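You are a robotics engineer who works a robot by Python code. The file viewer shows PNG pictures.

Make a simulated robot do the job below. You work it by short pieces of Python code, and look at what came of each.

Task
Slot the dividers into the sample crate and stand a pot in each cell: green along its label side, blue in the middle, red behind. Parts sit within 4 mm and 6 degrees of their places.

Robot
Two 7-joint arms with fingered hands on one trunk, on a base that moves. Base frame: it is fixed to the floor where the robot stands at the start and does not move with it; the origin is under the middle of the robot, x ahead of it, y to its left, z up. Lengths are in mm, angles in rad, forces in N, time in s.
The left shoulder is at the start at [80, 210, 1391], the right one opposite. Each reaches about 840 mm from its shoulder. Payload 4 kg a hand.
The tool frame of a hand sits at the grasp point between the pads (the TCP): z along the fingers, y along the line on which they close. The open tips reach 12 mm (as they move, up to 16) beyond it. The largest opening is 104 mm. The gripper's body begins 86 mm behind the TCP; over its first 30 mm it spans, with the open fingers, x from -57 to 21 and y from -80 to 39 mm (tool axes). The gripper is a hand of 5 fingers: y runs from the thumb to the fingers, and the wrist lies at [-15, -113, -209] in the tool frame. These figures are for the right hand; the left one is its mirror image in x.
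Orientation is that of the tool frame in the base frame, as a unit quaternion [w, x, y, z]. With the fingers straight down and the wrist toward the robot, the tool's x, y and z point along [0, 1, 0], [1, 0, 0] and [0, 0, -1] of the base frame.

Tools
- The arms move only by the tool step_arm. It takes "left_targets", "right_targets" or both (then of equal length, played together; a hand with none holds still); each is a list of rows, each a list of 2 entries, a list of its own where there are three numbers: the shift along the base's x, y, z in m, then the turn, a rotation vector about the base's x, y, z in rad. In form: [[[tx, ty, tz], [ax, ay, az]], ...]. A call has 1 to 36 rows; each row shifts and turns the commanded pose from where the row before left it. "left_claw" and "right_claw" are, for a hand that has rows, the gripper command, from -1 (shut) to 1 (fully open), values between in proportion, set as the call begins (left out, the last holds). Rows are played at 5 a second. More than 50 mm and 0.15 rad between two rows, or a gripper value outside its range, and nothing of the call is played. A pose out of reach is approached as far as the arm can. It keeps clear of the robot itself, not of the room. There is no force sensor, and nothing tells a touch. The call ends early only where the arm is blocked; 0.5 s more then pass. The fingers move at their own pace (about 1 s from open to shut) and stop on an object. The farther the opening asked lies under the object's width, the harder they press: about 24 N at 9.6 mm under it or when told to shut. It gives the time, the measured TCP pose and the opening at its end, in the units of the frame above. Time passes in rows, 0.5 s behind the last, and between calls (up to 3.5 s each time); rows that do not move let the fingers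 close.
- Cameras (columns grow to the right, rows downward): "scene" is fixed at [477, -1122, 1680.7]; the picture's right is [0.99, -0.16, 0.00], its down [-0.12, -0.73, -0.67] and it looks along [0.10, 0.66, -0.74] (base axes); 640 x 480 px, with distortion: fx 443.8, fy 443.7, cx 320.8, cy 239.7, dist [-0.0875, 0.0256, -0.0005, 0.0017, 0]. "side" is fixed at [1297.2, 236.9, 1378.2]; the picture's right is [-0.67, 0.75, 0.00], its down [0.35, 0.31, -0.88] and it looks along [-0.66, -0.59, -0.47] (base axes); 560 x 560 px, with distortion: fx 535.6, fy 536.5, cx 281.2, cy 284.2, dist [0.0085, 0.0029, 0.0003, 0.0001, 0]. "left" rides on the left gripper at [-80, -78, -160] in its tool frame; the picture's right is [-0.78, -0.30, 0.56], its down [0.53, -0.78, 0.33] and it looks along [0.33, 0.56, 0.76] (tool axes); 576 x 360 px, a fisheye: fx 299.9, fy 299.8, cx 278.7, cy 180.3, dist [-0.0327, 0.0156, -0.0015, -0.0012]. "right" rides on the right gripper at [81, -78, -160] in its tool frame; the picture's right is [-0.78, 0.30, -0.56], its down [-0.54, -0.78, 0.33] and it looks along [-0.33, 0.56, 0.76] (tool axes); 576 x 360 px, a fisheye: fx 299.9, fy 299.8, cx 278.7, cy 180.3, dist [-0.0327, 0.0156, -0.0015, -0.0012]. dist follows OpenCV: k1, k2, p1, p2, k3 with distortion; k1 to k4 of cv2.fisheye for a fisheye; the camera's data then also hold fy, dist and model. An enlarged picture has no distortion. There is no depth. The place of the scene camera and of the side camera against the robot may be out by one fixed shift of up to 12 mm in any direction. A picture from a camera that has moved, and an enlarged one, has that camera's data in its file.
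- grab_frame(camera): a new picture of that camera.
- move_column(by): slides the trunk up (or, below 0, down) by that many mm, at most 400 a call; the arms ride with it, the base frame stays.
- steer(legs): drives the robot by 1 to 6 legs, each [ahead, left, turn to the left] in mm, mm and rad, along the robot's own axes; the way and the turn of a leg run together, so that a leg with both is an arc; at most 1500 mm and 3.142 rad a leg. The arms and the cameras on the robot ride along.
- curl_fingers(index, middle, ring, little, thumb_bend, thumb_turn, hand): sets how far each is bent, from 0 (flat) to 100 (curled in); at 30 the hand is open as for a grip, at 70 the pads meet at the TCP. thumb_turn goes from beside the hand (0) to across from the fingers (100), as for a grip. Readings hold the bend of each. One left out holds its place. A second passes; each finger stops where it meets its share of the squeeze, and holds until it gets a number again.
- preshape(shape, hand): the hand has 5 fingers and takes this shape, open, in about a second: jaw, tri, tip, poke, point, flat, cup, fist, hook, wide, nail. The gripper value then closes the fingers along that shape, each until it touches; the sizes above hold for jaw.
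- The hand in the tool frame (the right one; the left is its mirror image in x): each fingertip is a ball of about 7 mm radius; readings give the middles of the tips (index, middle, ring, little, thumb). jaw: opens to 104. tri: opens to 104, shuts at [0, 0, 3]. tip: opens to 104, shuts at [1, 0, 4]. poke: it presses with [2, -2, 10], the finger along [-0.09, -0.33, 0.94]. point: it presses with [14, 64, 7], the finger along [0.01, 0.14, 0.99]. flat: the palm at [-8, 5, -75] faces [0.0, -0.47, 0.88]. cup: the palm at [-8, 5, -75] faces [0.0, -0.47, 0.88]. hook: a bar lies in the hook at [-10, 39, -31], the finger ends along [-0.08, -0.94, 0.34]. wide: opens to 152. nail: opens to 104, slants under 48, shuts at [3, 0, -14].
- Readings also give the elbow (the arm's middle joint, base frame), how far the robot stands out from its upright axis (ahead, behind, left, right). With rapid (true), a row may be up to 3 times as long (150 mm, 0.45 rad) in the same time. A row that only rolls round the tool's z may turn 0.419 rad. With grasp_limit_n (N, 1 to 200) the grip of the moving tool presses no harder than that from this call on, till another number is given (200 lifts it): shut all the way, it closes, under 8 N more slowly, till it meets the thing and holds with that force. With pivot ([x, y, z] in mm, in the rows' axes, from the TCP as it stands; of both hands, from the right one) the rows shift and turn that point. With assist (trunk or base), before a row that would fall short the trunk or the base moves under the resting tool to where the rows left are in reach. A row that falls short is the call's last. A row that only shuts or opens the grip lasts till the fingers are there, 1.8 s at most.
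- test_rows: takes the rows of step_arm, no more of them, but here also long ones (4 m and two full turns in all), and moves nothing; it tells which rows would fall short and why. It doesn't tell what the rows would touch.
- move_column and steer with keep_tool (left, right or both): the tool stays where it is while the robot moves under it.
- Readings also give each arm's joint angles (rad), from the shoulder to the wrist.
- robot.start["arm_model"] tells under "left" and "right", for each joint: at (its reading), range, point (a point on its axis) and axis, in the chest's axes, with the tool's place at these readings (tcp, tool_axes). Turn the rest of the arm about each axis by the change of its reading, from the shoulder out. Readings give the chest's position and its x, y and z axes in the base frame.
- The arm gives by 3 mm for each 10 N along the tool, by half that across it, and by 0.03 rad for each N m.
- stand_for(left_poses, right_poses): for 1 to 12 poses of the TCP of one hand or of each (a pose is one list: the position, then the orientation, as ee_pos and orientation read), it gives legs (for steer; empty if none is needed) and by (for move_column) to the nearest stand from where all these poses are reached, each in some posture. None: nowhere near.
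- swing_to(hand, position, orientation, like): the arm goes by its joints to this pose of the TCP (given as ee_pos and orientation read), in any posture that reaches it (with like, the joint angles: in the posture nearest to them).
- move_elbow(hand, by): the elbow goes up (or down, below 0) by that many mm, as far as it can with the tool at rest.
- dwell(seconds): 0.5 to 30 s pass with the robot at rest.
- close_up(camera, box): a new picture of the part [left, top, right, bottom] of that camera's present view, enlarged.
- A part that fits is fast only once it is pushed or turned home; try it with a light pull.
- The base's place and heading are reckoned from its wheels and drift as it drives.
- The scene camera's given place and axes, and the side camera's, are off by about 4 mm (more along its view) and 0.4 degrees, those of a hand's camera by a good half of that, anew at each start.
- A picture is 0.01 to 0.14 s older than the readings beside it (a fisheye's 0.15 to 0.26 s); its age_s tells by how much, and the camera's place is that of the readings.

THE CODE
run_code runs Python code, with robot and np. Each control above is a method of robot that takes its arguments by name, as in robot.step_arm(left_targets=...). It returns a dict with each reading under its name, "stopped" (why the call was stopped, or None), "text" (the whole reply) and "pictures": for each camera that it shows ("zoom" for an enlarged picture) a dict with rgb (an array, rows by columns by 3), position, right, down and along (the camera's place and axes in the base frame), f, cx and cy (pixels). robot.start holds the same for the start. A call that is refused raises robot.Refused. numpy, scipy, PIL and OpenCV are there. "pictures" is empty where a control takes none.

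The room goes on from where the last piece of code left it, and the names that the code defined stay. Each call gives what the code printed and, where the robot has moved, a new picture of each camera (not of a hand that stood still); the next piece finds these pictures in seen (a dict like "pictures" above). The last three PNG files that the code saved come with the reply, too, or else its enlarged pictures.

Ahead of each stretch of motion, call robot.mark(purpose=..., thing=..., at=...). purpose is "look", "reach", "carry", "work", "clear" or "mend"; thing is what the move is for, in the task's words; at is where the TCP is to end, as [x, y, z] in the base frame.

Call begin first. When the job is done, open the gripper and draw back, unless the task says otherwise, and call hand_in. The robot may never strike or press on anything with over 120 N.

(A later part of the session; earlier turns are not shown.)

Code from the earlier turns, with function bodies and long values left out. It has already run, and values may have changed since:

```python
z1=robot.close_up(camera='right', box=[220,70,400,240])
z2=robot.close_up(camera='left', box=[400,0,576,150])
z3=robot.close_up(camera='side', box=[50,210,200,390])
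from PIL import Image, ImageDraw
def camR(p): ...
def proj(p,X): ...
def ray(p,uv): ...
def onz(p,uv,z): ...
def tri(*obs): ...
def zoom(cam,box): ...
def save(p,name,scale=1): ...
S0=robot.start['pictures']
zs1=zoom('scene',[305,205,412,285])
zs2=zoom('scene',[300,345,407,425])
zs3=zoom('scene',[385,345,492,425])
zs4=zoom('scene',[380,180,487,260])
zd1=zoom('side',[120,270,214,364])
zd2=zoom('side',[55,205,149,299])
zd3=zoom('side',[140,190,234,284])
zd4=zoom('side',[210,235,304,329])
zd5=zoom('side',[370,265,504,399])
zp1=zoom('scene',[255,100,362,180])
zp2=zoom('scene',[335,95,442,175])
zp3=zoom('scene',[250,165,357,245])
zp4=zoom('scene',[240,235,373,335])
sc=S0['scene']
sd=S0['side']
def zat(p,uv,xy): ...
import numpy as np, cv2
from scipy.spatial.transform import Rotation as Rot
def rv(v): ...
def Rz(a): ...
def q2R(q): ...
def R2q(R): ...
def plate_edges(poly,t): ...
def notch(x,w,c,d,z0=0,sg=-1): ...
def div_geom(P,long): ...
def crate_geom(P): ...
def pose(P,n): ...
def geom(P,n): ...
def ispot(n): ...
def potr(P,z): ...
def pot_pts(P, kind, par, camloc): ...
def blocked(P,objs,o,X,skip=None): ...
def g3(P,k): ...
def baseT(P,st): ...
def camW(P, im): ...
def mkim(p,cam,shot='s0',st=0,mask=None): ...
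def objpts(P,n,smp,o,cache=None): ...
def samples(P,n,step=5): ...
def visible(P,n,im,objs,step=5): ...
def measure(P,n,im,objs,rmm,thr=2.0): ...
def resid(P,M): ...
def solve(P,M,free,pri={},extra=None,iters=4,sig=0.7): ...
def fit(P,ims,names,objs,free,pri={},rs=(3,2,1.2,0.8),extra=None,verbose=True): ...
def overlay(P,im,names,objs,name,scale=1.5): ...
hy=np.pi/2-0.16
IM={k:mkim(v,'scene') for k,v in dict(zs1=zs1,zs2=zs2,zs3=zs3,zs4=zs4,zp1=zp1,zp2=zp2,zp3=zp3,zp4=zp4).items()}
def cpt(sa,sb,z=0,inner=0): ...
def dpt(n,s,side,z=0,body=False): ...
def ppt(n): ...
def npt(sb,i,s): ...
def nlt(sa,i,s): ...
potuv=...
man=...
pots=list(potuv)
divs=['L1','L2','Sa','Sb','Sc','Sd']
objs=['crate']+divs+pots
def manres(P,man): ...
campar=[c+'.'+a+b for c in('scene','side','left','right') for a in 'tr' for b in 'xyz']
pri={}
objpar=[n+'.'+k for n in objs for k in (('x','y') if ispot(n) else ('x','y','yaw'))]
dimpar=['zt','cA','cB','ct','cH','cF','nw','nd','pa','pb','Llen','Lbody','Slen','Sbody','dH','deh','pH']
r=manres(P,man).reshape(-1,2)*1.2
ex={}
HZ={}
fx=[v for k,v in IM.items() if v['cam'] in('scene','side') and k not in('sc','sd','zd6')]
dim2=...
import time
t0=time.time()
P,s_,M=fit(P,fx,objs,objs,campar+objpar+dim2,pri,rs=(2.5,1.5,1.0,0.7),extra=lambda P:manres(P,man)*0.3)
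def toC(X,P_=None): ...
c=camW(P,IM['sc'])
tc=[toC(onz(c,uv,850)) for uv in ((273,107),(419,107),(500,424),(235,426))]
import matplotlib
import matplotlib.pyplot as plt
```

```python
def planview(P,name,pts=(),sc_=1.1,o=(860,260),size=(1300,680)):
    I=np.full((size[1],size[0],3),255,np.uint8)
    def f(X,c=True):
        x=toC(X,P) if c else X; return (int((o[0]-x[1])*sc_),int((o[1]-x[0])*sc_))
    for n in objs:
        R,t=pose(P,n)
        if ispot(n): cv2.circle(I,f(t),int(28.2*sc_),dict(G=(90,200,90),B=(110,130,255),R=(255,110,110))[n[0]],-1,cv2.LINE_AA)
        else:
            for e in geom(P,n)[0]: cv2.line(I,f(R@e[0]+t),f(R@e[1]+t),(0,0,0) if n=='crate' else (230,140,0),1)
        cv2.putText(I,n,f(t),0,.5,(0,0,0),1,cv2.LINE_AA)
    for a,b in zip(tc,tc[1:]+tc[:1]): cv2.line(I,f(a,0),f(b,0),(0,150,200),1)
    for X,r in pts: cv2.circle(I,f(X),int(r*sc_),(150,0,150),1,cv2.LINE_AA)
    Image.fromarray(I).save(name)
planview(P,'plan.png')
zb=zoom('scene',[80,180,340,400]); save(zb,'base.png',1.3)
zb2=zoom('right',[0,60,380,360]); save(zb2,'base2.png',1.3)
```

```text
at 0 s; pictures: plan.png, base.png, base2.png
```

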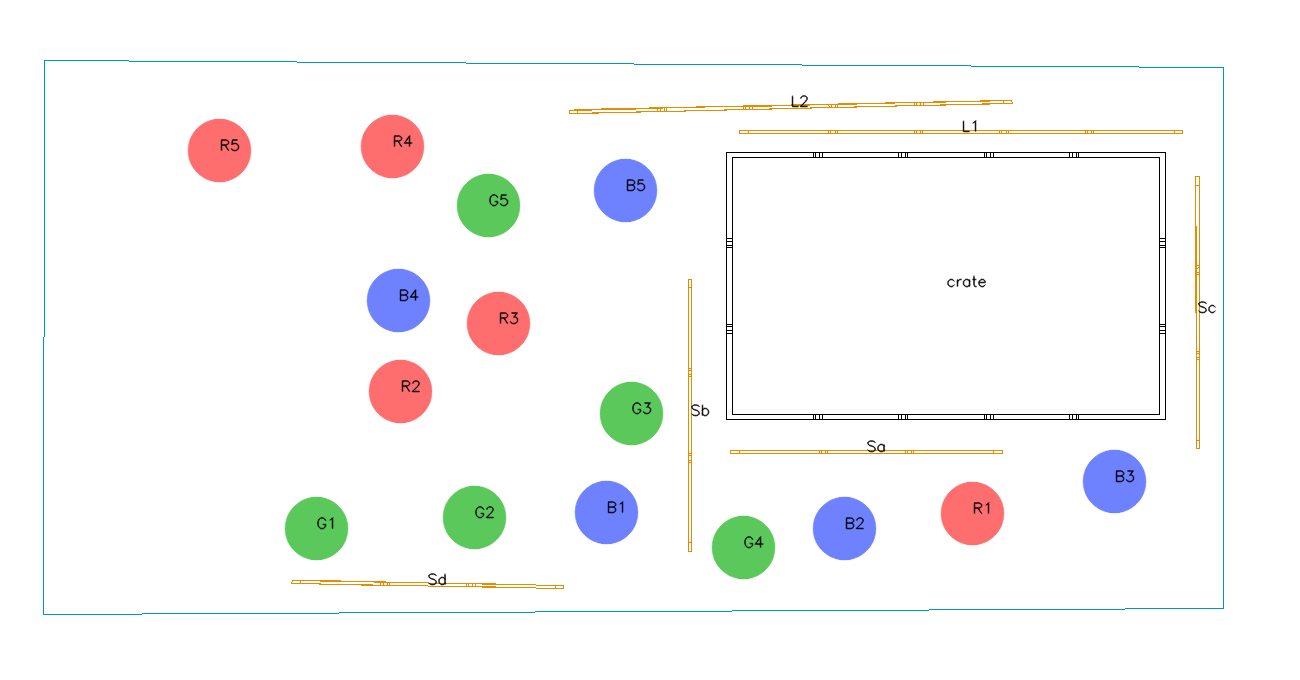

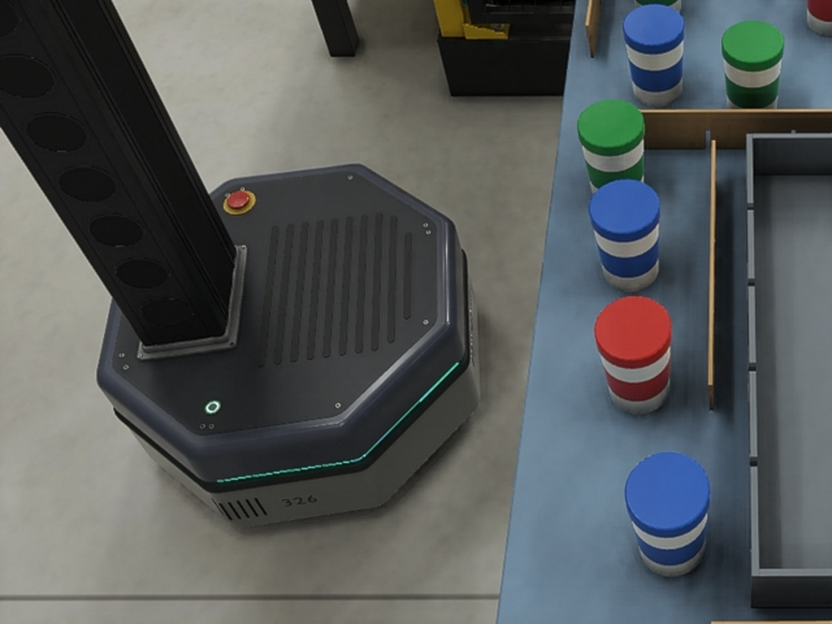

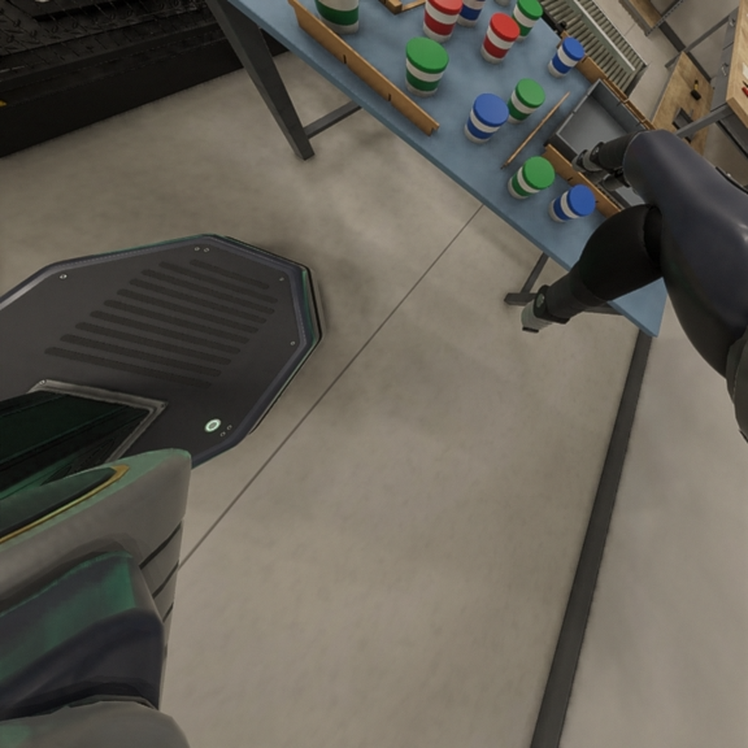

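```python
AM=robot.start['arm_model']
def rod(a,t):
    K=np.array([[0,-a[2],a[1]],[a[2],0,-a[0]],[-a[1],a[0],0]]); return np.eye(3)+np.sin(t)*K+(1-np.cos(t))*K@K
ARM={}
for h in ('left','right'):
    m=AM[h]; ax=np.array(m['axis']); ax/=np.linalg.norm(ax,axis=1)[:,None]
    T=np.array(m['tool_axes']).T; u,s,vt=np.linalg.svd(T)
    ARM[h]=dict(q0=np.array(m['at']),lim=np.array(m['range']),pt=np.array(m['point']),ax=ax,tcp=np.array(m['tcp']),R=u@vt)
def fk(h,q):
    A=ARM[h]; R=np.eye(3); t=np.zeros(3); pts=[];axs=[]
    for i in range(7):
        pts.append(R@A['pt'][i]+t); axs.append(R@A['ax'][i])
        Ri=rod(A['ax'][i],q[i]-A['q0'][i]); t=t+R@(A['pt'][i]-Ri@A['pt'][i]); R=R@Ri
    return R@A['tcp']+t,R@A['R'],np.array(pts),np.array(axs)
def ik(h,p,R,q=None,it=60):
    A=ARM[h]; q=(A['q0'] if q is None else q).copy(); lo,hi=A['lim'].T; mid=(lo+hi)/2; hw=(hi-lo)/2
    for k in range(it):
        x,Rr,pts,axs=fk(h,q); e=np.r_[(p-x)/300,Rot.from_matrix(R@Rr.T).as_rotvec()]
        J=np.r_[np.cross(axs,x-pts).T/300,axs.T]; Ji=J.T@np.linalg.inv(J@J.T+1e-3*np.eye(6))
        s=(q-mid)/hw; nul=-(s**5)*0.5*(k<it-8)
        dq=Ji@e+(np.eye(7)-np.linalg.pinv(J)@J)@nul
        dq*=min(1,0.4/np.abs(dq).max()); q=np.clip(q+dq,lo,hi)
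        if k>12 and np.abs(dq).max()<2e-3: break
    x,Rr,pts,axs=fk(h,q); err=np.linalg.norm(p-x)+300*np.linalg.norm(Rot.from_matrix(R@Rr.T).as_rotvec())
    return q,err,np.minimum(q-lo,hi-q),pts
Rdown=np.array([[0,1,0],[1,0,0],[0,0,-1.]])
def tool(yaw,tilt=0,side=0): return Rz(yaw)@Rdown@rv([tilt,0,0])@rv([0,side,0])
def chk(h,a,b,z,yaw,st):
    A_,B_,Hd,Z=st
    R=Rz(-Hd); p=R@np.array([a-A_,b-B_,z-Z])
    q,err,mg,pts=ik(h,p,R@tool(np.radians(yaw)))
    mg2=mg.copy(); mg2[3]=min(q[3]-0.35,ARM[h]['lim'][3,1]-q[3])
    return (-err/100 if err>2 else mg2.min()),int(mg2.argmin()),pts[3]+[0,0,Z],q
tasks=[('L2',163,141,895,[('right',0),('left',0)]),('L1',140,-14,895,[('right',0),('left',0)]),('Lp',-39,0,900,[('right',0),('left',0)]),
('Sa',-151,72,895,[('right',0),('left',0)]),('Sb',-117,232,895,[('right',90),('left',-90)]),('Sc',-24,-229,895,[('right',90),('right',-90)]),('Sd',-271,471,895,[('left',0)]),
('Sp-',0,-117,900,[('right',90)]),('Sp+',0,117,900,[('right',90),('left',-90)]),('Sp39',0,39,900,[('right',90),('left',-90)]),
('R5',123,660,930,[('left',0),('left',30)]),('G1',-221,573,930,[('left',0),('left',-45)]),('G4',-237,184,930,[('left',-60),('right',60)]),('R1',-207,-24,930,[('right',0),('right',45)]),('B3',-177,-153,930,[('right',0),('right',45)]),
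('cFR',78,-156,935,[('right',0),('left',-45)]),('cFL',78,156,935,[('left',0),('left',-45)]),('cF0',78,0,935,[('left',0),('left',-45)]),('cF-1',78,-78,935,[('left',0),('left',-45)]),('cNR',-78,-156,935,[('right',0),('left',-45)])]
for st in [(-480,130,0,1391),(-480,130,0,1300),(-540,130,0,1300),(-440,160,0,1350)]:
    print(st)
    print('  '+'; '.join(n+':'+','.join('%s%d %.2f(j%d)'%(h[0],y,*chk(h,a,b,z,y,st)[:2]) for h,y in o) for n,a,b,z,o in tasks))
```

```text
(-480, 130, 0, 1391)
  L2:r0 0.13(j3),l0 0.20(j3); L1:r0 0.58(j3),l0 -0.30(j3); Lp:r0 0.94(j3),l0 0.70(j3); Sa:r0 0.70(j1),l0 0.74(j5); Sb:r90 0.92(j3),l-90 0.43(j5); Sc:r90 0.31(j3),r-90 0.53(j5); Sd:l0 0.47(j1); Sp-:r90 0.53(j3); Sp+:r90 0.63(j3),l-90 0.60(j3); Sp39:r90 0.67(j3),l-90 0.44(j3); R5:l0 -0.04(j3),l30 0.25(j3); G1:l0 0.69(j1),l-45 0.45(j1); G4:l-60 0.54(j3),r60 0.68(j3); R1:r0 0.41(j1),r45 0.54(j3); B3:r0 0.57(j3),r45 0.44(j5); cFR:r0 0.96(j3),l-45 -0.41(j3); cFL:l0 0.84(j3),l-45 0.76(j3); cF0:l0 0.35(j3),l-45 0.42(j3); cF-1:l0 -0.09(j3),l-45 0.03(j3); cNR:r0 0.75(j3),l-45 0.43(j3)
(-480, 130, 0, 1300)
  L2:r0 0.48(j3),l0 0.52(j3); L1:r0 0.84(j3),l0 0.03(j3); Lp:r0 0.68(j3),l0 0.64(j5); Sa:r0 0.51(j3),l0 0.47(j5); Sb:r90 0.83(j5),l-90 0.21(j5); Sc:r90 0.48(j5),r-90 0.40(j5); Sd:l0 0.39(j3); Sp-:r90 0.59(j5); Sp+:r90 0.77(j5),l-90 0.60(j5); Sp39:r90 0.72(j5),l-90 0.67(j5); R5:l0 0.32(j3),l30 0.52(j3); G1:l0 0.56(j1),l-45 -0.46(j5); G4:l-60 0.26(j3),r60 0.44(j3); R1:r0 0.18(j3),r45 0.26(j3); B3:r0 0.29(j3),r45 0.12(j5); cFR:r0 0.73(j5),l-45 -0.31(j3); cFL:l0 0.74(j5),l-45 0.68(j5); cF0:l0 0.60(j3),l-45 0.66(j3); cF-1:l0 0.18(j3),l-45 0.36(j3); cNR:r0 0.52(j3),l-45 0.67(j3)
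(-540, 130, 0, 1300)
  L2:r0 -0.02(j3),l0 0.06(j3); L1:r0 0.51(j3),l0 -3.74(j3); Lp:r0 0.76(j5),l0 0.75(j5); Sa:r0 0.64(j3),l0 0.57(j5); Sb:r90 0.86(j5),l-90 0.43(j5); Sc:r90 0.26(j3),r-90 0.53(j5); Sd:l0 0.43(j3); Sp-:r90 0.45(j3); Sp+:r90 0.56(j3),l-90 0.53(j3); Sp39:r90 0.61(j3),l-90 0.37(j3); R5:l0 -0.14(j3),l30 0.10(j3); G1:l0 0.33(j5),l-45 0.08(j5); G4:l-60 0.41(j3),r60 0.56(j3); R1:r0 0.30(j3),r45 0.41(j3); B3:r0 0.42(j3),r45 0.20(j5); cFR:r0 0.83(j5),l-45 -0.54(j3); cFL:l0 0.78(j3),l-45 0.66(j3); cF0:l0 0.26(j3),l-45 0.30(j3); cF-1:l0 -0.14(j3),l-45 -0.20(j3); cNR:r0 0.63(j5),l-45 0.45(j3)
(-440, 160, 0, 1350)
  L2:r0 0.63(j3),l0 0.53(j3); L1:r0 0.91(j3),l0 -0.11(j3); Lp:r0 0.69(j3),l0 0.69(j5); Sa:r0 0.55(j3),l0 0.52(j5); Sb:r90 0.76(j5),l-90 0.43(j5); Sc:r90 0.48(j5),r-90 0.46(j5); Sd:l0 0.23(j1); Sp-:r90 0.59(j5); Sp+:r90 0.74(j5),l-90 0.64(j5); Sp39:r90 0.68(j5),l-90 0.70(j3); R5:l0 0.54(j3),l30 0.70(j3); G1:l0 0.61(j1),l-45 0.41(j1); G4:l-60 0.38(j3),r60 0.45(j3); R1:r0 0.20(j1),r45 0.37(j3); B3:r0 0.43(j3),r45 0.47(j5); cFR:r0 0.83(j5),l-45 -0.27(j3); cFL:l0 0.81(j5),l-45 0.81(j5); cF0:l0 0.53(j3),l-45 0.64(j3); cF-1:l0 0.03(j3),l-45 0.30(j3); cNR:r0 0.58(j3),l-45 0.51(j3)
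at 0 s; pictures: none, as the robot has not moved
```

```python
imb2=mkim(zb2,'right','r0'); cr=camW(P,imb2)
f=1/1.3
print('left front foot',toC(onz(cr,np.array([308,158])*f,0)))
print('right front foot',toC(onz(cr,np.array([508,300])*f,0)))
cs=camW(P,IM['sc'])
for uv in ((258,431),(280,431),(270,478),(289,478)):
    o,v=ray(cs,uv); oc=toC(o); vc=toC(o+v)-oc
    print(uv,[ (oc+vc*(b-oc[1])/vc[1]).round() for b in (-235,-215,-195)])
cb=camW(P,mkim(zb,'scene'))
for z in (230,260,290):
    print(z,[onz(cb,np.array(uv)*f,z).round() for uv in ((357,165),(452,217),(462,335),(355,432),(213,455),(98,380))])
print([onz(cb,np.array(uv)*f,20).round() for uv in ((481,405),(380,505),(240,530))])
Rc,tcx=pose(P,'crate'); goal=Rc@np.array([-455,130,0])+tcx; print(goal)
```

```text
left front foot [-251.77  771.74    0.  ]
right front foot [-257.01 -210.33    0.  ]
(258, 431) [array([-261., -235.,  769.]), array([-270., -215.,  707.]), array([-279., -195.,  645.])]
(280, 431) [array([-217., -235.,  770.]), array([-223., -215.,  708.]), array([-229., -195.,  647.])]
(270, 478) [array([-274., -235.,  378.]), array([-284., -215.,  290.]), array([-293., -195.,  201.])]
(289, 478) [array([-223., -235.,  380.]), array([-229., -215.,  291.]), array([-235., -195.,  203.])]
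230 [array([ 95., 250., 230.]), array([244., 116., 230.]), array([ 255., -106.,  230.]), array([ 111., -239.,  230.]), array([ -73., -243.,  230.]), array([-243.,  -98.,  230.])]
260 [array([103., 221., 260.]), array([249.,  90., 260.]), array([ 260., -127.,  260.]), array([ 119., -257.,  260.]), array([ -61., -261.,  260.]), array([-228., -119.,  260.])]
290 [array([111., 193., 290.]), array([254.,  64., 290.]), array([ 265., -149.,  290.]), array([ 126., -276.,  290.]), array([ -50., -279.,  290.]), array([-213., -140.,  290.])]
[array([250., -95.,  20.]), array([  99., -239.,   20.]), array([-100., -245.,   20.])]
[ 269.54 -424.59  904.77]
at 0 s; pictures: none, as the robot has not moved
```

```python
x0,y0,h0=robot.start['robot x, y, heading']
th=P['crate.yaw']-h0
d=Rz(-h0)[:2,:2]@(goal[:2]-[x0,y0])
V=np.array([[np.sin(th)/th,-(1-np.cos(th))/th],[(1-np.cos(th))/th,np.sin(th)/th]])
leg=np.linalg.solve(V,d); print(leg,th)
robot.mark(purpose='reach',thing='dividers',at=[700,-590,1153])
r=robot.steer(legs=[[float(leg[0]),float(leg[1]),float(th)]])
print(r['text']); last=r
```

```text
[ 304.28 -403.63] -0.16690727815414239
clock: 3.6
left_ee_pos: [703.1, -586.7, 1152.0]
left_orientation: [-0.002, 0.759, 0.651, 0.0]
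left_finger_gap: 103.6
left_shape: jaw
left_bend: [30.0, 30.0, 30.0, 30.0, 30.0, 97.0]
left_fingertips: [[-6.3, 59.0, 2.7], [11.0, 58.8, 4.2], [28.0, 59.9, 0.2], [43.1, 57.2, -19.1], [-0.5, -58.8, 1.9]]
left_joint angles: [-0.885, 0.691, 0.07, 1.616, -0.515, -1.794, 0.572]
left_elbow: [466.3, -380.0, 1145.6]
right_ee_pos: [537.6, -857.1, 1140.3]
right_orientation: [-0.002, 0.758, 0.653, 0.0]
right_finger_gap: 103.3
right_shape: jaw
right_bend: [30.0, 30.0, 30.0, 30.0, 30.0, 97.0]
right_fingertips: [[6.3, 58.2, 2.7], [-10.5, 59.5, 4.4], [-28.1, 58.7, 0.1], [-42.8, 57.2, -19.0], [-0.2, -59.0, 1.9]]
right_joint angles: [0.963, 0.293, -0.017, 2.206, 0.576, -2.012, -0.564]
right_elbow: [343.4, -705.9, 1100.3]
trunk travel left (down, up): [-766.0, 74.0]
robot x, y, heading: [267.1, -428.7, -0.159]
stands out: [530.0, 270.0, 299.0, 449.0]
chest position: [270.3, -429.5, 1391.8]
chest axes: [[0.9886, -0.1504, -0.0021], [0.1504, 0.9886, 0.0018], [0.0018, -0.0021, 1.0]]
at 4 s; pictures: scene, right, left, side
```

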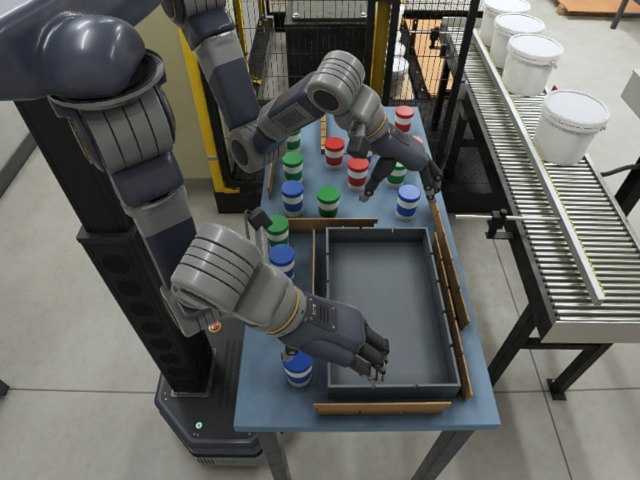

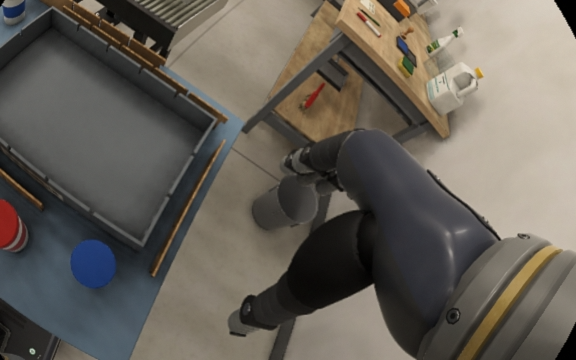

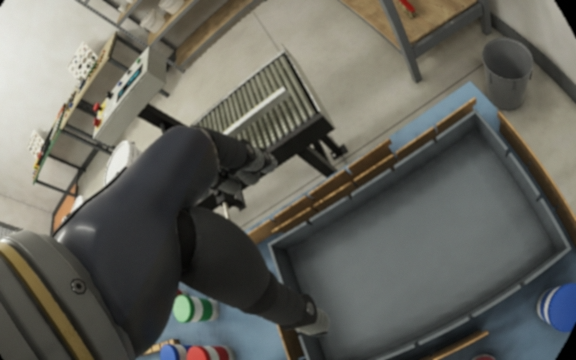

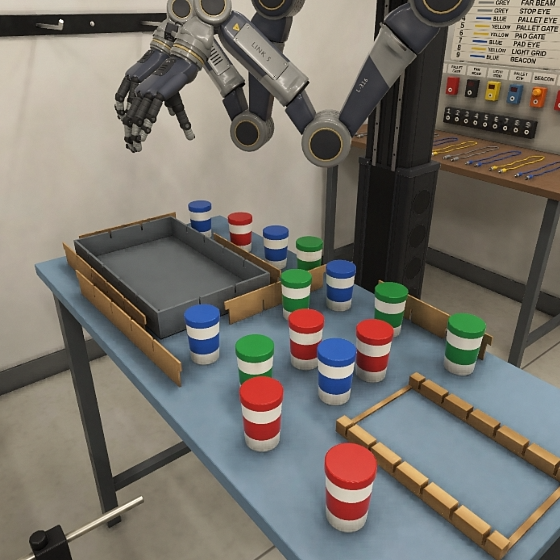

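```python
def tcpB(r,h): return q2R(r[h+'_orientation']),np.array(r[h+'_ee_pos'],float)
piv=np.array([700,-500,900.])
def B2W(X,st=1,Q=None):
    Rb,tb=baseT(Q or P,st); return (np.array(X,float)-piv)@Rb.T+piv+tb
def W2B(X,st=1,Q=None):
    Rb,tb=baseT(Q or P,st); return (np.array(X,float)-piv-tb)@Rb+piv
def capsules(r,st=1):
    C=[]
    for h in ('left','right'):
        R,t=tcpB(r,h); m=np.array([-1,1,1]) if h=='left' else np.ones(3)
        w=lambda x:B2W(R@(np.array(x,float)*m)+t,st)
        tips=np.array(r[h+'_fingertips'])*m
        for x in (2,-35): C.append((w((x*.5-8,-70,-155)),w((x,12,-75)),26))
        C.append((w((-15,-75,-160)),w((-15,-113,-209)),50))
        for i,k in enumerate([(12,18,-68),(-9,20,-66),(-28,17,-70),(-46,8,-78)]):
            k=np.array(k,float); d=tips[i]-k; L=np.linalg.norm(d); n=np.array([0,d[2],-d[1]]); n/=np.linalg.norm(n)
            mid=k+d*.5+n*np.sqrt(max((92 if i<3 else 78)**2-L*L,0))/2*0.8
            C+=[(w(k),w(mid),13),(w(mid),w(tips[i]),11)]
        tb=np.array([3,-45,-105.]); mid=(tb+tips[4])/2+[0,-8,4]
        C+=[(w(tb),w(mid),19),(w(mid),w(tips[4]),12)]
        el=B2W(r[h+'_elbow'],st); C.append((w((-15,-113,-209)),el,55))
        ax=np.array(r['chest axes']); sh=B2W(np.array(r['chest position'])+ax[0]*78+ax[1]*(210 if h=='left' else -210),st)
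        C.append((el,sh,60))
        C.append((w((81,-80,-165)),w((81,-88,-178)),-22))
    return C
def capblock(C,o,X):
    bl=np.zeros(len(X),bool); d=X-o; L=np.linalg.norm(d,axis=1); u=d/L[:,None]
    for A,B,rad in C:
        if rad<0:
            if np.linalg.norm(A-o)<30: continue
            rad=-rad
        n=int(np.linalg.norm(B-A)/rad*2)+2
        for s in np.linspace(0,1,n):
            c=A+(B-A)*s-o; tt=np.clip(u@c,0,L); bl|=np.linalg.norm(u*tt[:,None]-c,axis=1)<rad
    return bl
_vis0=globals().get('_vis0',visible)
def visible(P,n,im,objs,step=5):
    v=_vis0(P,n,im,objs,step)
    if v is None or im.get('caps') is None or len(v[1])==0: return v
    o=camW(P,im)['position']; X,_=objpts(P,n,v[0],o); g=~capblock(im['caps'],o,X)
    if not g.any(): return None
    return (v[0][0][g],v[0][1][g]),v[1][g],v[2][g],v[3][g]
def zim(cam,box,shot=None,st=1):
    im=mkim(zoom(cam,box),cam,shot or 's0',st); im['caps']=capsules(last,st); return im
C0=capsules(robot.start,0)
for v in HZ.values(): v['caps']=C0
H1={}
for i,b in enumerate([[265,170,400,305],[400,90,520,210],[440,200,576,340],[160,270,250,360]]): H1['l%d'%i]=zim('left',b,'l1')
for i,b in enumerate([[0,0,130,130],[130,70,250,190],[55,185,185,315],[0,140,110,260]]): H1['r%d'%i]=zim('right',b,'r1')
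for k in ('l0','l1','r1'): overlay(P,H1[k],objs,objs,'o_%s.png'%k,1.2)
```

```text
at 4 s; pictures: o_l0.png, o_l1.png, o_r1.png
```

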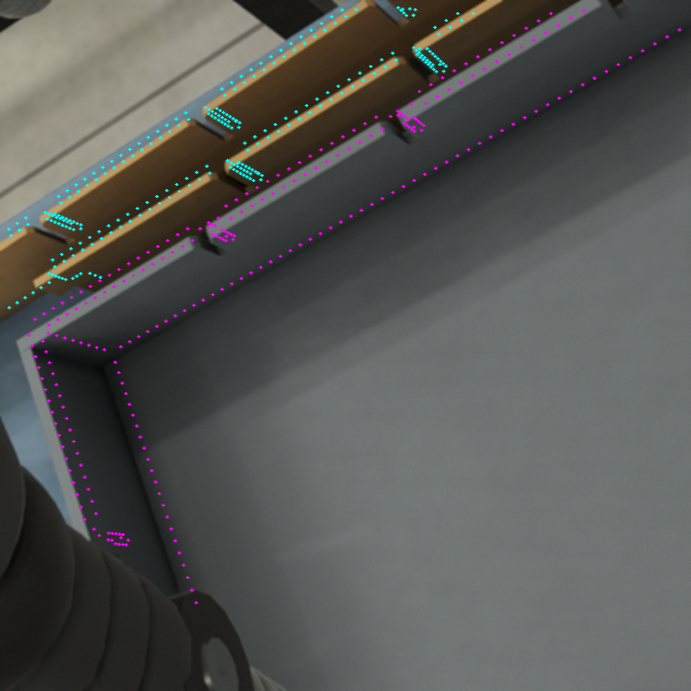

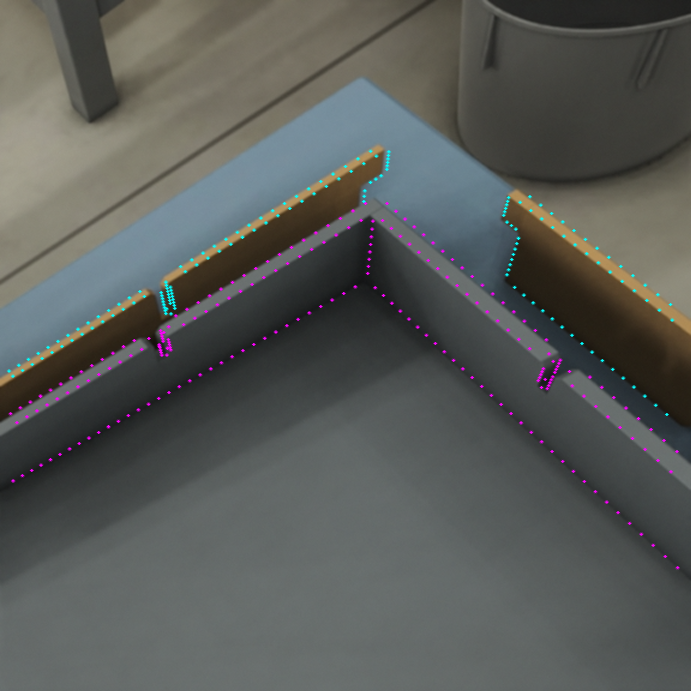

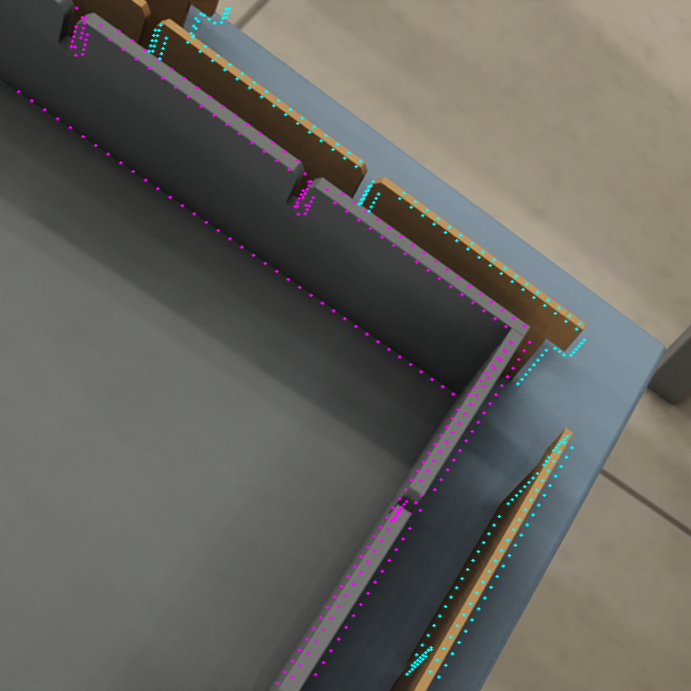

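```python
IM.update({'H1'+k:v for k,v in H1.items()})
f=1/1.2
m1=[('H1l0',(17*f,342*f),cpt(1,1)),('H1l0',(104*f,366*f),cpt(1,1,'cF',1)),('H1l0',(33*f,281*f),dpt('L1',1,-1)),('H1l1',(374*f,197*f),cpt(1,-1)),('H1l1',(381*f,145*f),dpt('L1',-1,-1)),('H1l1',(517*f,191*f),dpt('Sc',1,-1)),('H1l1',(366*f,284*f),cpt(1,-1,'cF',1)),
('H1r1',(530*f,326*f),cpt(1,-1)),('H1r1',(586*f,325*f),dpt('L1',-1,-1)),('H1r1',(572*f,432*f),dpt('Sc',1,-1))]
stp=['st1.tx','st1.ty','st1.yaw']
P,_=solve(P,[],stp,{},extra=lambda P:manres(P,m1),iters=4); print([P[k] for k in stp], manres(P,m1).round(1))
def shotpar(s): return [s+'.'+a+b for a in 'tr' for b in 'xyz']
SH=[]
def shotfit(ims,r,h,st=1,names=None,rs=(4,2.5,1.5,0.8),keep=True):
    global P
    s=ims[0]['shot']; fr=shotpar(s); pr={k:(0,3 if '.t' in k else 0.008) for k in fr}
    names=names or objs
    names=[n for n in names if any(visible(P,n,im,[n]) is not None for im in ims)]
    P,sd_,M=fit(P,ims,names,objs,fr,pr,rs=rs)
    c=camW(P,ims[0]); print(s,'corr',g3(P,s+'.t'),g3(P,s+'.r')*1000,'sd',np.array([sd_[k] for k in fr])*[1,1,1,1e3,1e3,1e3])
    if keep:
        SH[:]=[x for x in SH if x['s']!=s]
        SH.append(dict(s=s,h=h,st=st,R=camR(c),o=c['position'],p={k:v for k,v in ims[0]['p'].items() if k!='rgb'},tcp=tcpB(r,h),sd=np.array([sd_[k] for k in fr]),q=r[h+'_joint angles']))
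shotfit([v for k,v in HZ.items() if k[1]=='l'],robot.start,'left',0)
shotfit([v for k,v in HZ.items() if k[1]=='r'],robot.start,'right',0)
shotfit([v for k,v in H1.items() if k[0]=='l'],last,'left')
shotfit([v for k,v in H1.items() if k[0]=='r'],last,'right')
for k in ('l0','l2','r2'): overlay(P,H1[k],objs,objs,'o_%s.png'%k,1.2)
```

```text
[np.float64(3.8454641038820796), np.float64(-1.4177834774399467), np.float64(-0.011052976319762872)] [ 4.9 -2.4  4.5 -0.8  5.7 -1.5 -1.5  2.1 -3.4  1.8 -3.2  0.6 -3.1 -0.2 -1.1  2.8 -1.6  1.3 -0.3  1.9]
pts 1453 median px 0.26 in1px 0.98
l0 corr [ 3.23 -0.61 -3.14] [-0.14  0.19 -0.35] sd [0.13 0.2  0.15 0.4  0.34 0.17]
pts 1175 median px 0.17 in1px 0.97
r0 corr [ 2.9  -1.06 -1.46] [-2.67  1.8   3.64] sd [0.19 0.23 0.18 0.39 0.47 0.25]
pts 1512 median px 0.24 in1px 0.97
l1 corr [ 1.19 -2.57 -4.94] [ 2.08 -0.27  2.38] sd [0.33 0.23 0.1  0.48 0.72 0.18]
pts 1737 median px 0.22 in1px 0.94
r1 corr [ 1.96 -1.84 -2.53] [-0.01  2.9   3.98] sd [0.21 0.15 0.17 0.33 0.52 0.16]
at 4 s; pictures: o_l0.png, o_l2.png, o_r2.png
```

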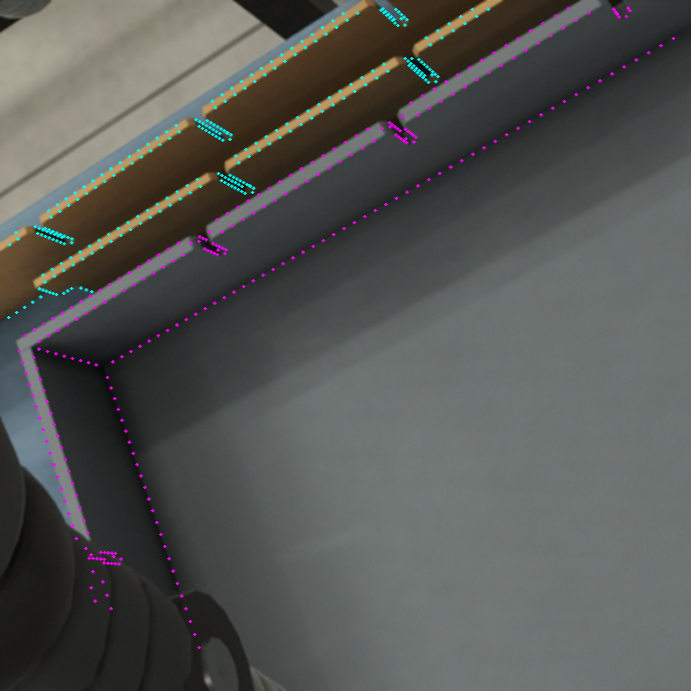

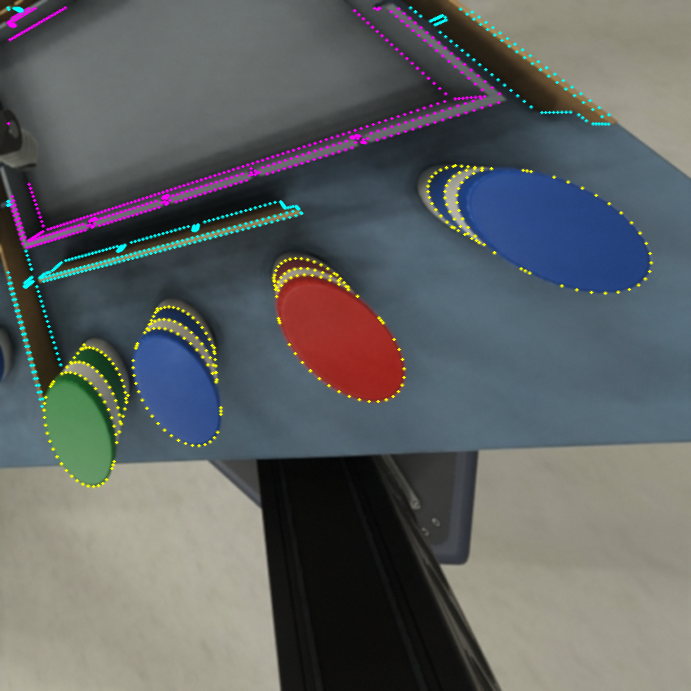

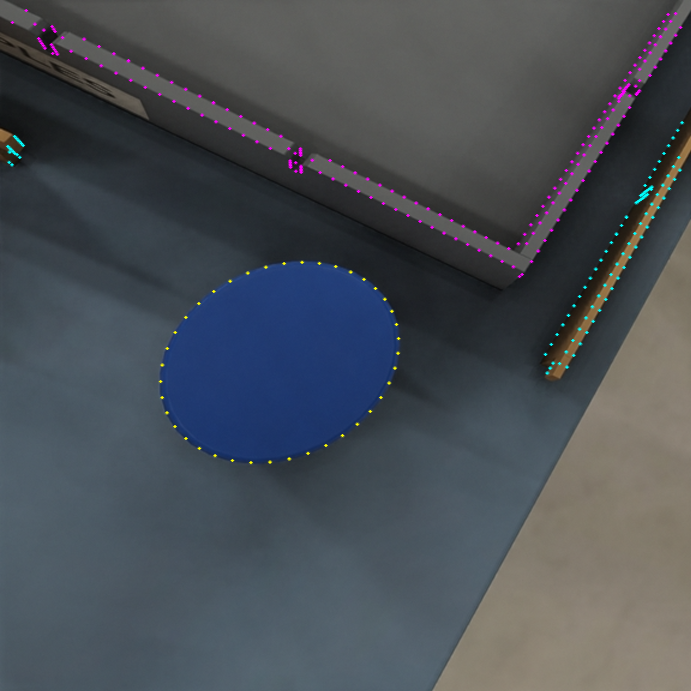

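```python
def report(P,ims,names,rmm=1.2):
    for k,im in ims.items():
        out=[]
        for n in names:
            m=measure(P,n,im,objs,rmm)
            if m is None or len(m['w'])<12: continue
            r=resid(P,[m])/m['w']/m['sc']; out.append('%s %d %.2f'%(n,len(r),np.median(np.abs(r))))
        print(k,'; '.join(out))
report(P,H1,objs)
for k,im in H1.items(): print(k,im['p']['f'],im['p']['cx'],im['p']['cy'])
I=overlay(P,H1['r2'],objs,objs,None,3); Image.fromarray(I[200:1100,900:1728]).save('a.png')
I=overlay(P,H1['r1'],objs,objs,None,3); Image.fromarray(I[700:1600,800:1728]).save('b.png')
```

```text
l0 crate 162 0.09; L1 104 0.14; L2 111 0.08
l1 crate 135 0.12; L1 69 0.09; Sc 42 0.19
l2 crate 284 0.59; L1 14 1.60; Sa 153 0.66; Sb 65 1.01; Sc 69 0.34; G4 82 0.56; B2 80 0.49; R1 74 0.52; B3 76 0.58
l3 
r0 crate 385 0.33; L1 146 0.85; L2 231 0.91; Sa 24 0.58; Sb 39 0.33; G5 20 0.51; B5 82 0.50
r1 crate 171 0.08; L1 85 0.06; Sc 63 0.05
r2 crate 138 0.13; Sa 14 0.05; Sc 53 0.18; B3 40 0.29
r3 crate 101 0.08; Sa 68 0.12; R1 59 0.26; B3 33 0.28
l0 1125.0 55.1 41.0
l1 838.8 -362.6 408.3
l2 278.2 -20.7 -20.7
l3 1330.5 680.4 -413.3
r0 294.2 630.8 630.8
r1 1194.8 690.6 522.7
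r2 794.3 833.1 30.5
r3 708.8 1028.6 212.7
at 4 s; pictures: a.png, b.png
```

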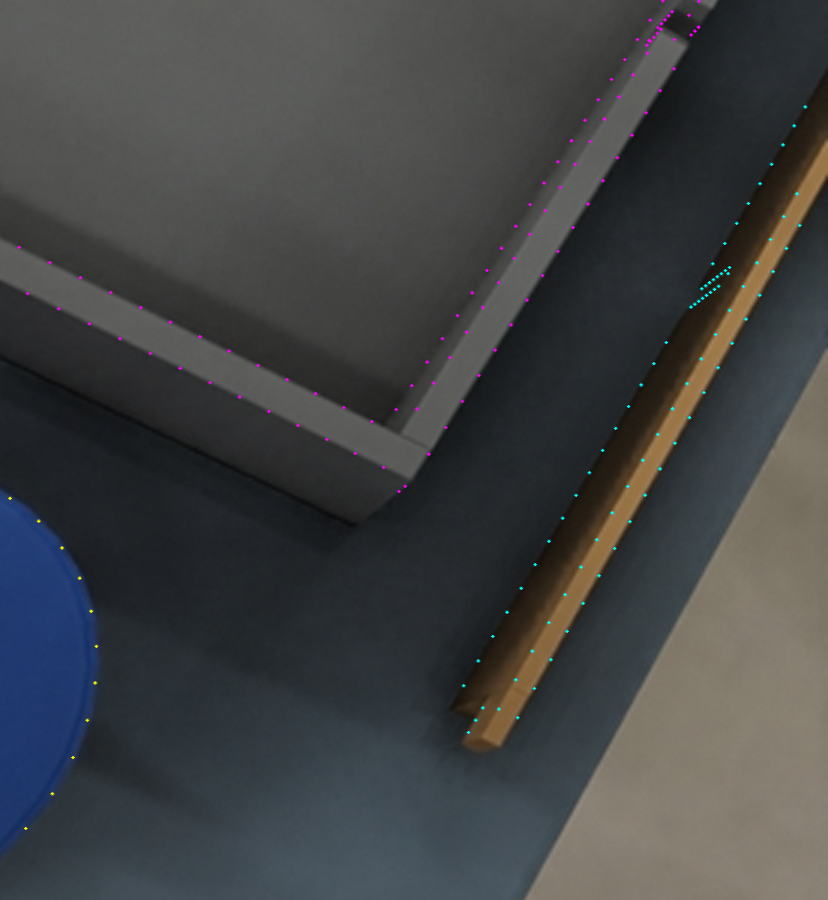

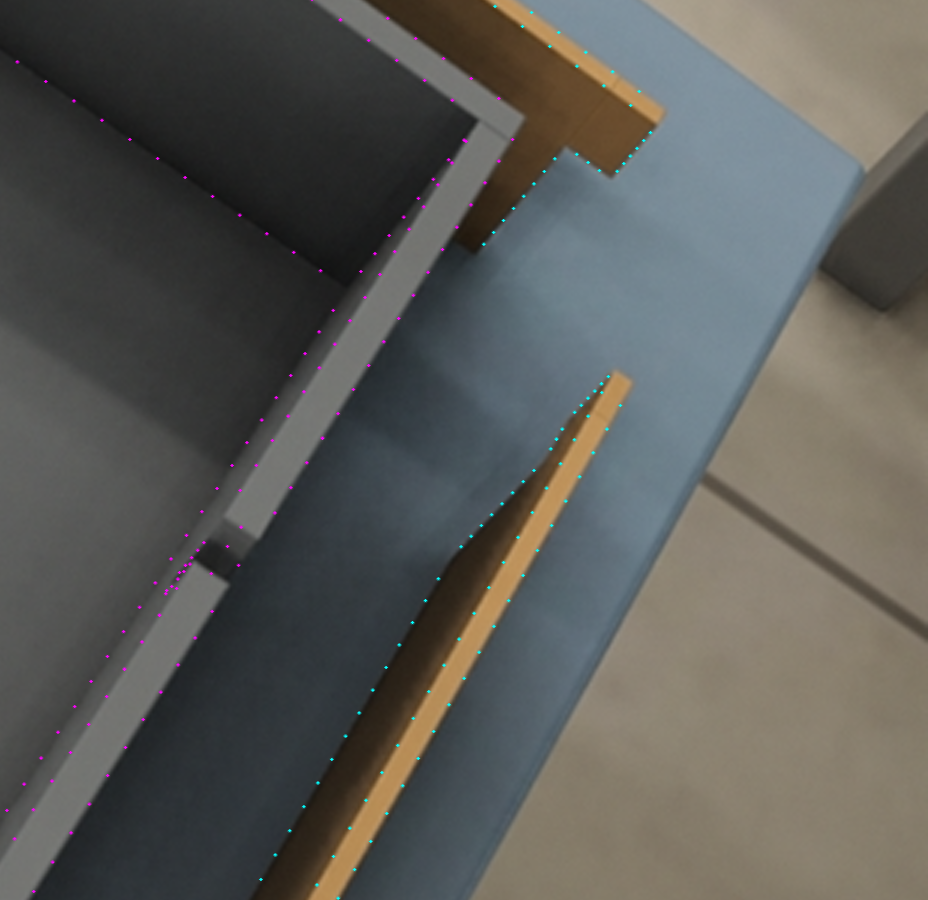

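```python
robot.mark(purpose='reach',thing='long divider',at=[round(float(x)) for x in W2B(pose(P,'L2')[1])])
last=robot.preshape(shape='tri',hand='left')
for k in ('left_ee_pos','left_orientation','left_finger_gap','left_bend','left_fingertips'): print(k,last[k])
def drawtips(im,r,h,name,scale=1.5,more=()):
    c=camW(P,im); I=cv2.resize(im['p']['rgb'],None,fx=scale,fy=scale,interpolation=cv2.INTER_CUBIC)
    R,t=tcpB(r,h)
    for x,rad in [(x,7) for x in r[h+'_fingertips']]+list(more):
        X=B2W(R@np.array(x)+t); u=(proj(c,X)[0]+.5)*scale-.5; rr=rad*c['f']/((X-c['position'])@c['along'])*scale
        cv2.circle(I,tuple(int(round(v*16)) for v in u),int(rr*16),(255,0,0),1,cv2.LINE_AA,4)
    if name: Image.fromarray(I).save(name)
    return I
def boxat(cam,X,w,st=1,p=None):
    p=p or (S0[cam] if cam in('scene','side') else None)
    if cam in ('scene','side'): c=camW(P,IM['sc' if cam=='scene' else 'sd'])
    else: c=camW(P,dict(p=p,cam=cam,shot='none',st=st))
    u=proj(c,X)[0]; H,W=S0[cam]['rgb'].shape[:2]; hh=w*0.75 if cam=='scene' else w
    l=int(np.clip(u[0]-w/2,0,W-w)); t=int(np.clip(u[1]-hh/2,0,H-hh)); return [l,t,l+w,t+int(hh)]
R,t=tcpB(last,'left'); X=B2W(t+R@[0,0,-45])
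a=zim('scene',boxat('scene',X,110)); b=zim('side',boxat('side',X,110))
drawtips(a,last,'left','a.png'); drawtips(b,last,'left','b.png')
```

```text
left_ee_pos [703.9, -585.6, 1151.3]
left_orientation [-0.002, 0.758, 0.652, 0.0]
left_finger_gap 101.9
left_bend [31.0, 30.0, 93.0, 93.0, 30.0, 97.0]
left_fingertips [[-7.6, 57.4, 3.3], [8.5, 59.1, 5.0], [25.9, -6.9, -52.3], [37.2, -9.1, -55.4], [-0.5, -58.8, 1.9]]
at 4 s; pictures: scene, side, a.png, b.png
```

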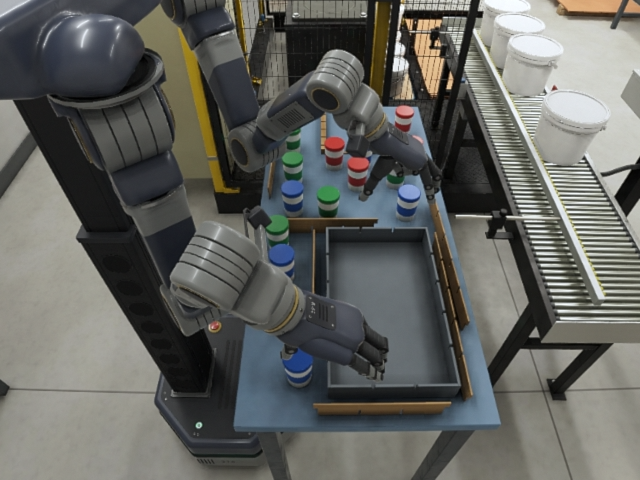

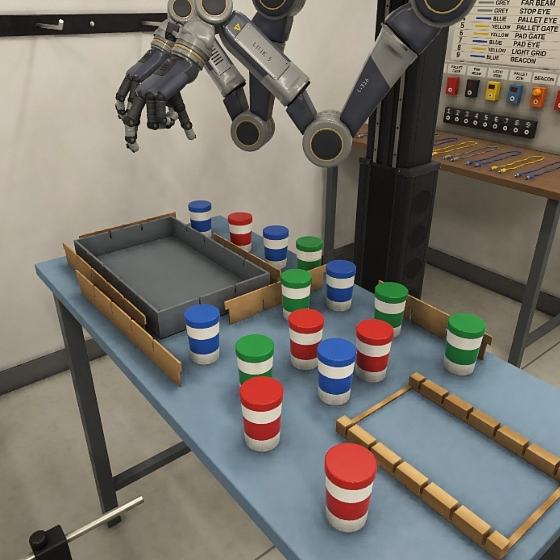

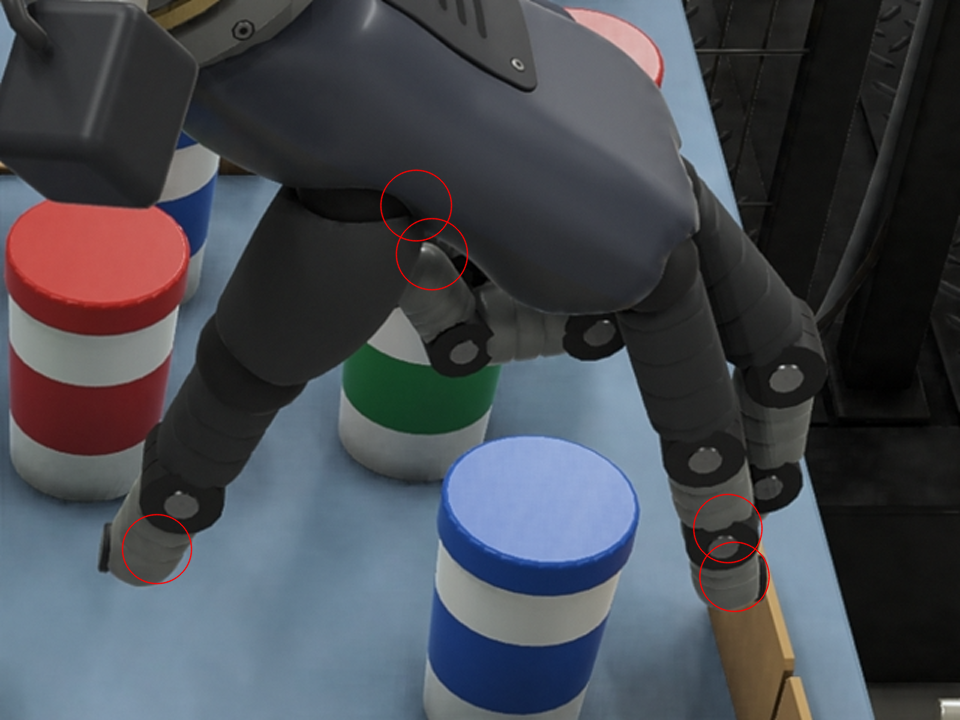

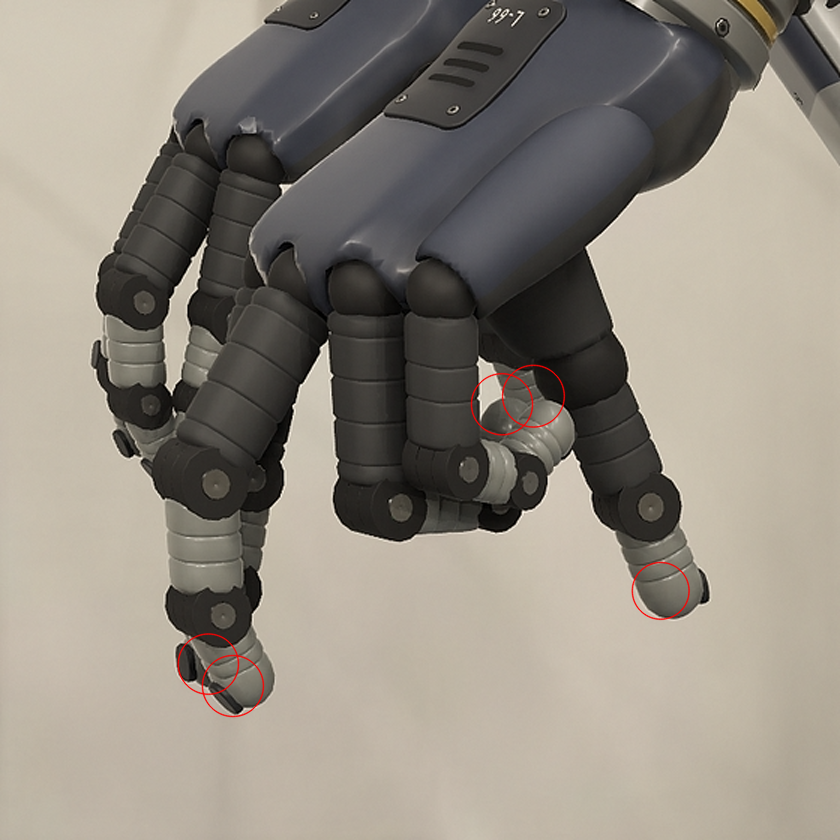

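```python
from scipy.spatial.transform import Slerp
CMD={h:[tcpB(last,h)[0],tcpB(last,h)[1]] for h in('left','right')}
for h in CMD: CMD[h][0]=Rz(-0.155)@Rdown if False else CMD[h][0]
def mkrows(R0,p0,wps,acc=14.,blend=40.):
    # wps: list of (pos, R, vmax mm/row), base frame; rounded corners, eased speed
    ps=[np.array(p0,float)]+[np.array(w[0],float) for w in wps]; Rs=[R0]+[w[1] for w in wps]; vs=[w[2] for w in wps]
    rvs=[Rot.from_matrix(R@R0.T).as_rotvec() for R in Rs]
    K=[np.r_[p,r*300] for p,r in zip(ps,rvs)]
    nrm=lambda d:max(np.linalg.norm(d[:3]),np.linalg.norm(d[3:]))
    pts=[K[0]];vl=[vs[0]]
    def line(a,b,v):
        n=max(int(nrm(b-a)/0.5),1)
        for s in np.arange(1,n+1)/n: pts.append(a+(b-a)*s); vl.append(v)
    for i in range(1,len(K)):
        if i<len(K)-1:
            l1,l2=nrm(K[i]-K[i-1]),nrm(K[i+1]-K[i]); bl=wps[i-1][3] if len(wps[i-1])>3 else blend
            b=min(bl,l1*.5,l2*.5)
            a=K[i]+(K[i-1]-K[i])*b/max(l1,1e-9); c=K[i]+(K[i+1]-K[i])*b/max(l2,1e-9)
            line(pts[-1],a,vs[i-1]); n=max(int(b*4),1)
            for s in np.arange(1,n+1)/n: pts.append((1-s)**2*a+2*s*(1-s)*K[i]+s*s*c); vl.append(vs[i-1]*(1-s)+vs[i]*s)
        else: line(pts[-1],K[i],vs[i-1])
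    pts=np.array(pts); ds=np.array([nrm(d) for d in np.diff(pts,axis=0)])+1e-9; v=np.array(vl,float); v[0]=min(v[0],acc*.5); v[-1]=min(v[-1],acc*.3)
    for i in range(1,len(v)): v[i]=min(v[i],np.sqrt(v[i-1]**2+2*acc*ds[i-1]))
    for i in range(len(v)-2,-1,-1): v[i]=min(v[i],np.sqrt(v[i+1]**2+2*acc*.7*ds[i]))
    T=np.r_[0,np.cumsum(ds/((v[1:]+v[:-1])/2))]; n=max(int(np.ceil(T[-1])),1)
    S=np.array([np.interp(np.arange(n+1)*T[-1]/n,T,pts[:,j]) for j in range(6)]).T
    rows=[]
    for a,b in zip(S[:-1],S[1:]):
        w=Rot.from_matrix(rv(b[3:]/300)@rv(a[3:]/300).T).as_rotvec()
        rows.append([[float(x) for x in (b[:3]-a[:3])/1000],[float(x) for x in w]])
    return rows
ZERO=[[0.,0.,0.],[0.,0.,0.]]
def claw(g): return float(np.clip(g/52-1,-1,1))
def play(rows,gap=None,limit=None,test=False,quiet=False):
    # rows: {hand: rows}; gap: {hand: mm}
    global last
    n=max(len(r) for r in rows.values()); kw={h+'_targets':r+[ZERO]*(n-len(r)) for h,r in rows.items()}
    if test:
        print(n,'rows:',robot.test_rows(**kw)['text']); return
    for h,g in (gap or {}).items():
        if g is not None: kw[h+'_claw']=claw(g)
    if limit: kw['grasp_limit_n']=limit
    last=robot.step_arm(**kw)
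    for h,r in rows.items():
        for d,w in r: CMD[h][1]=CMD[h][1]+np.array(d)*1000; CMD[h][0]=rv(w)@CMD[h][0]
        R,t=tcpB(last,h)
        if not quiet: print(h,n,'rows; t=%.1f'%last['clock'],'stopped',last['stopped'],'| at C',toC(B2W(t)),'err',t-CMD[h][1],Rot.from_matrix(R@CMD[h][0].T).as_rotvec()*1000,'gap',last[h+'_finger_gap'],'chest z',last['chest position'][2])
    if last['stopped']: print(last['text'])
    return last
def C2W(x): 
    R,t=pose(P,'crate'); return R@np.array(x,float)+[t[0],t[1],0]
def wp(c,yaw=0,v=42,tilt=0,side=0,bl=None,R=None):
    # waypoint from crate coordinates; yaw/tilt in degrees
    Rw=Rz(P['crate.yaw'])@(tool(np.radians(yaw),np.radians(tilt),np.radians(side)) if R is None else R)
    out=(W2B(C2W(c)),baseT(P,1)[0].T@Rw,v); return out+((bl,) if bl is not None else ())
def rowsto(h,wps,**k): return mkrows(CMD[h][0],CMD[h][1],wps,**k)
def move(h,wps,gap=None,limit=None,test=False,**k): return play({h:rowsto(h,wps,**k)},{h:gap},limit,test)
def mark(purpose,thing,w): robot.mark(purpose=purpose,thing=thing,at=[round(float(x),1) for x in w[0]])
print(toC(B2W(CMD['left'][1])),toC(B2W(CMD['right'][1])))
w=[wp((163,141,990),1.25),wp((163,141,935),1.25,v=25)]
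move('left',w+[wp((163,141,890),1.25)],test=True)
print(chk('left',163,141,892,0,(*toC(B2W([267.1,-428.7,0]))[:2],0,1391)))
```

```text
[   2.91   41.06 1151.3 ] [-121.15 -251.14 1140.6 ]
12 rows: every row is in reach
left fingertips at the last pose, as now bent (base frame): [[932.0, -526.0, 889.0], [935.0, -509.0, 888.0], [872.0, -483.0, 944.0], [871.0, -472.0, 948.0], [817.0, -502.0, 890.0]]
(np.float64(0.37636703047021214), 3, array([ 221.75,  126.87, 1141.22]), array([-0.51,  0.65,  0.23,  0.73, -0.44, -0.78,  0.5 ]))
at 4 s; pictures: scene, side
```

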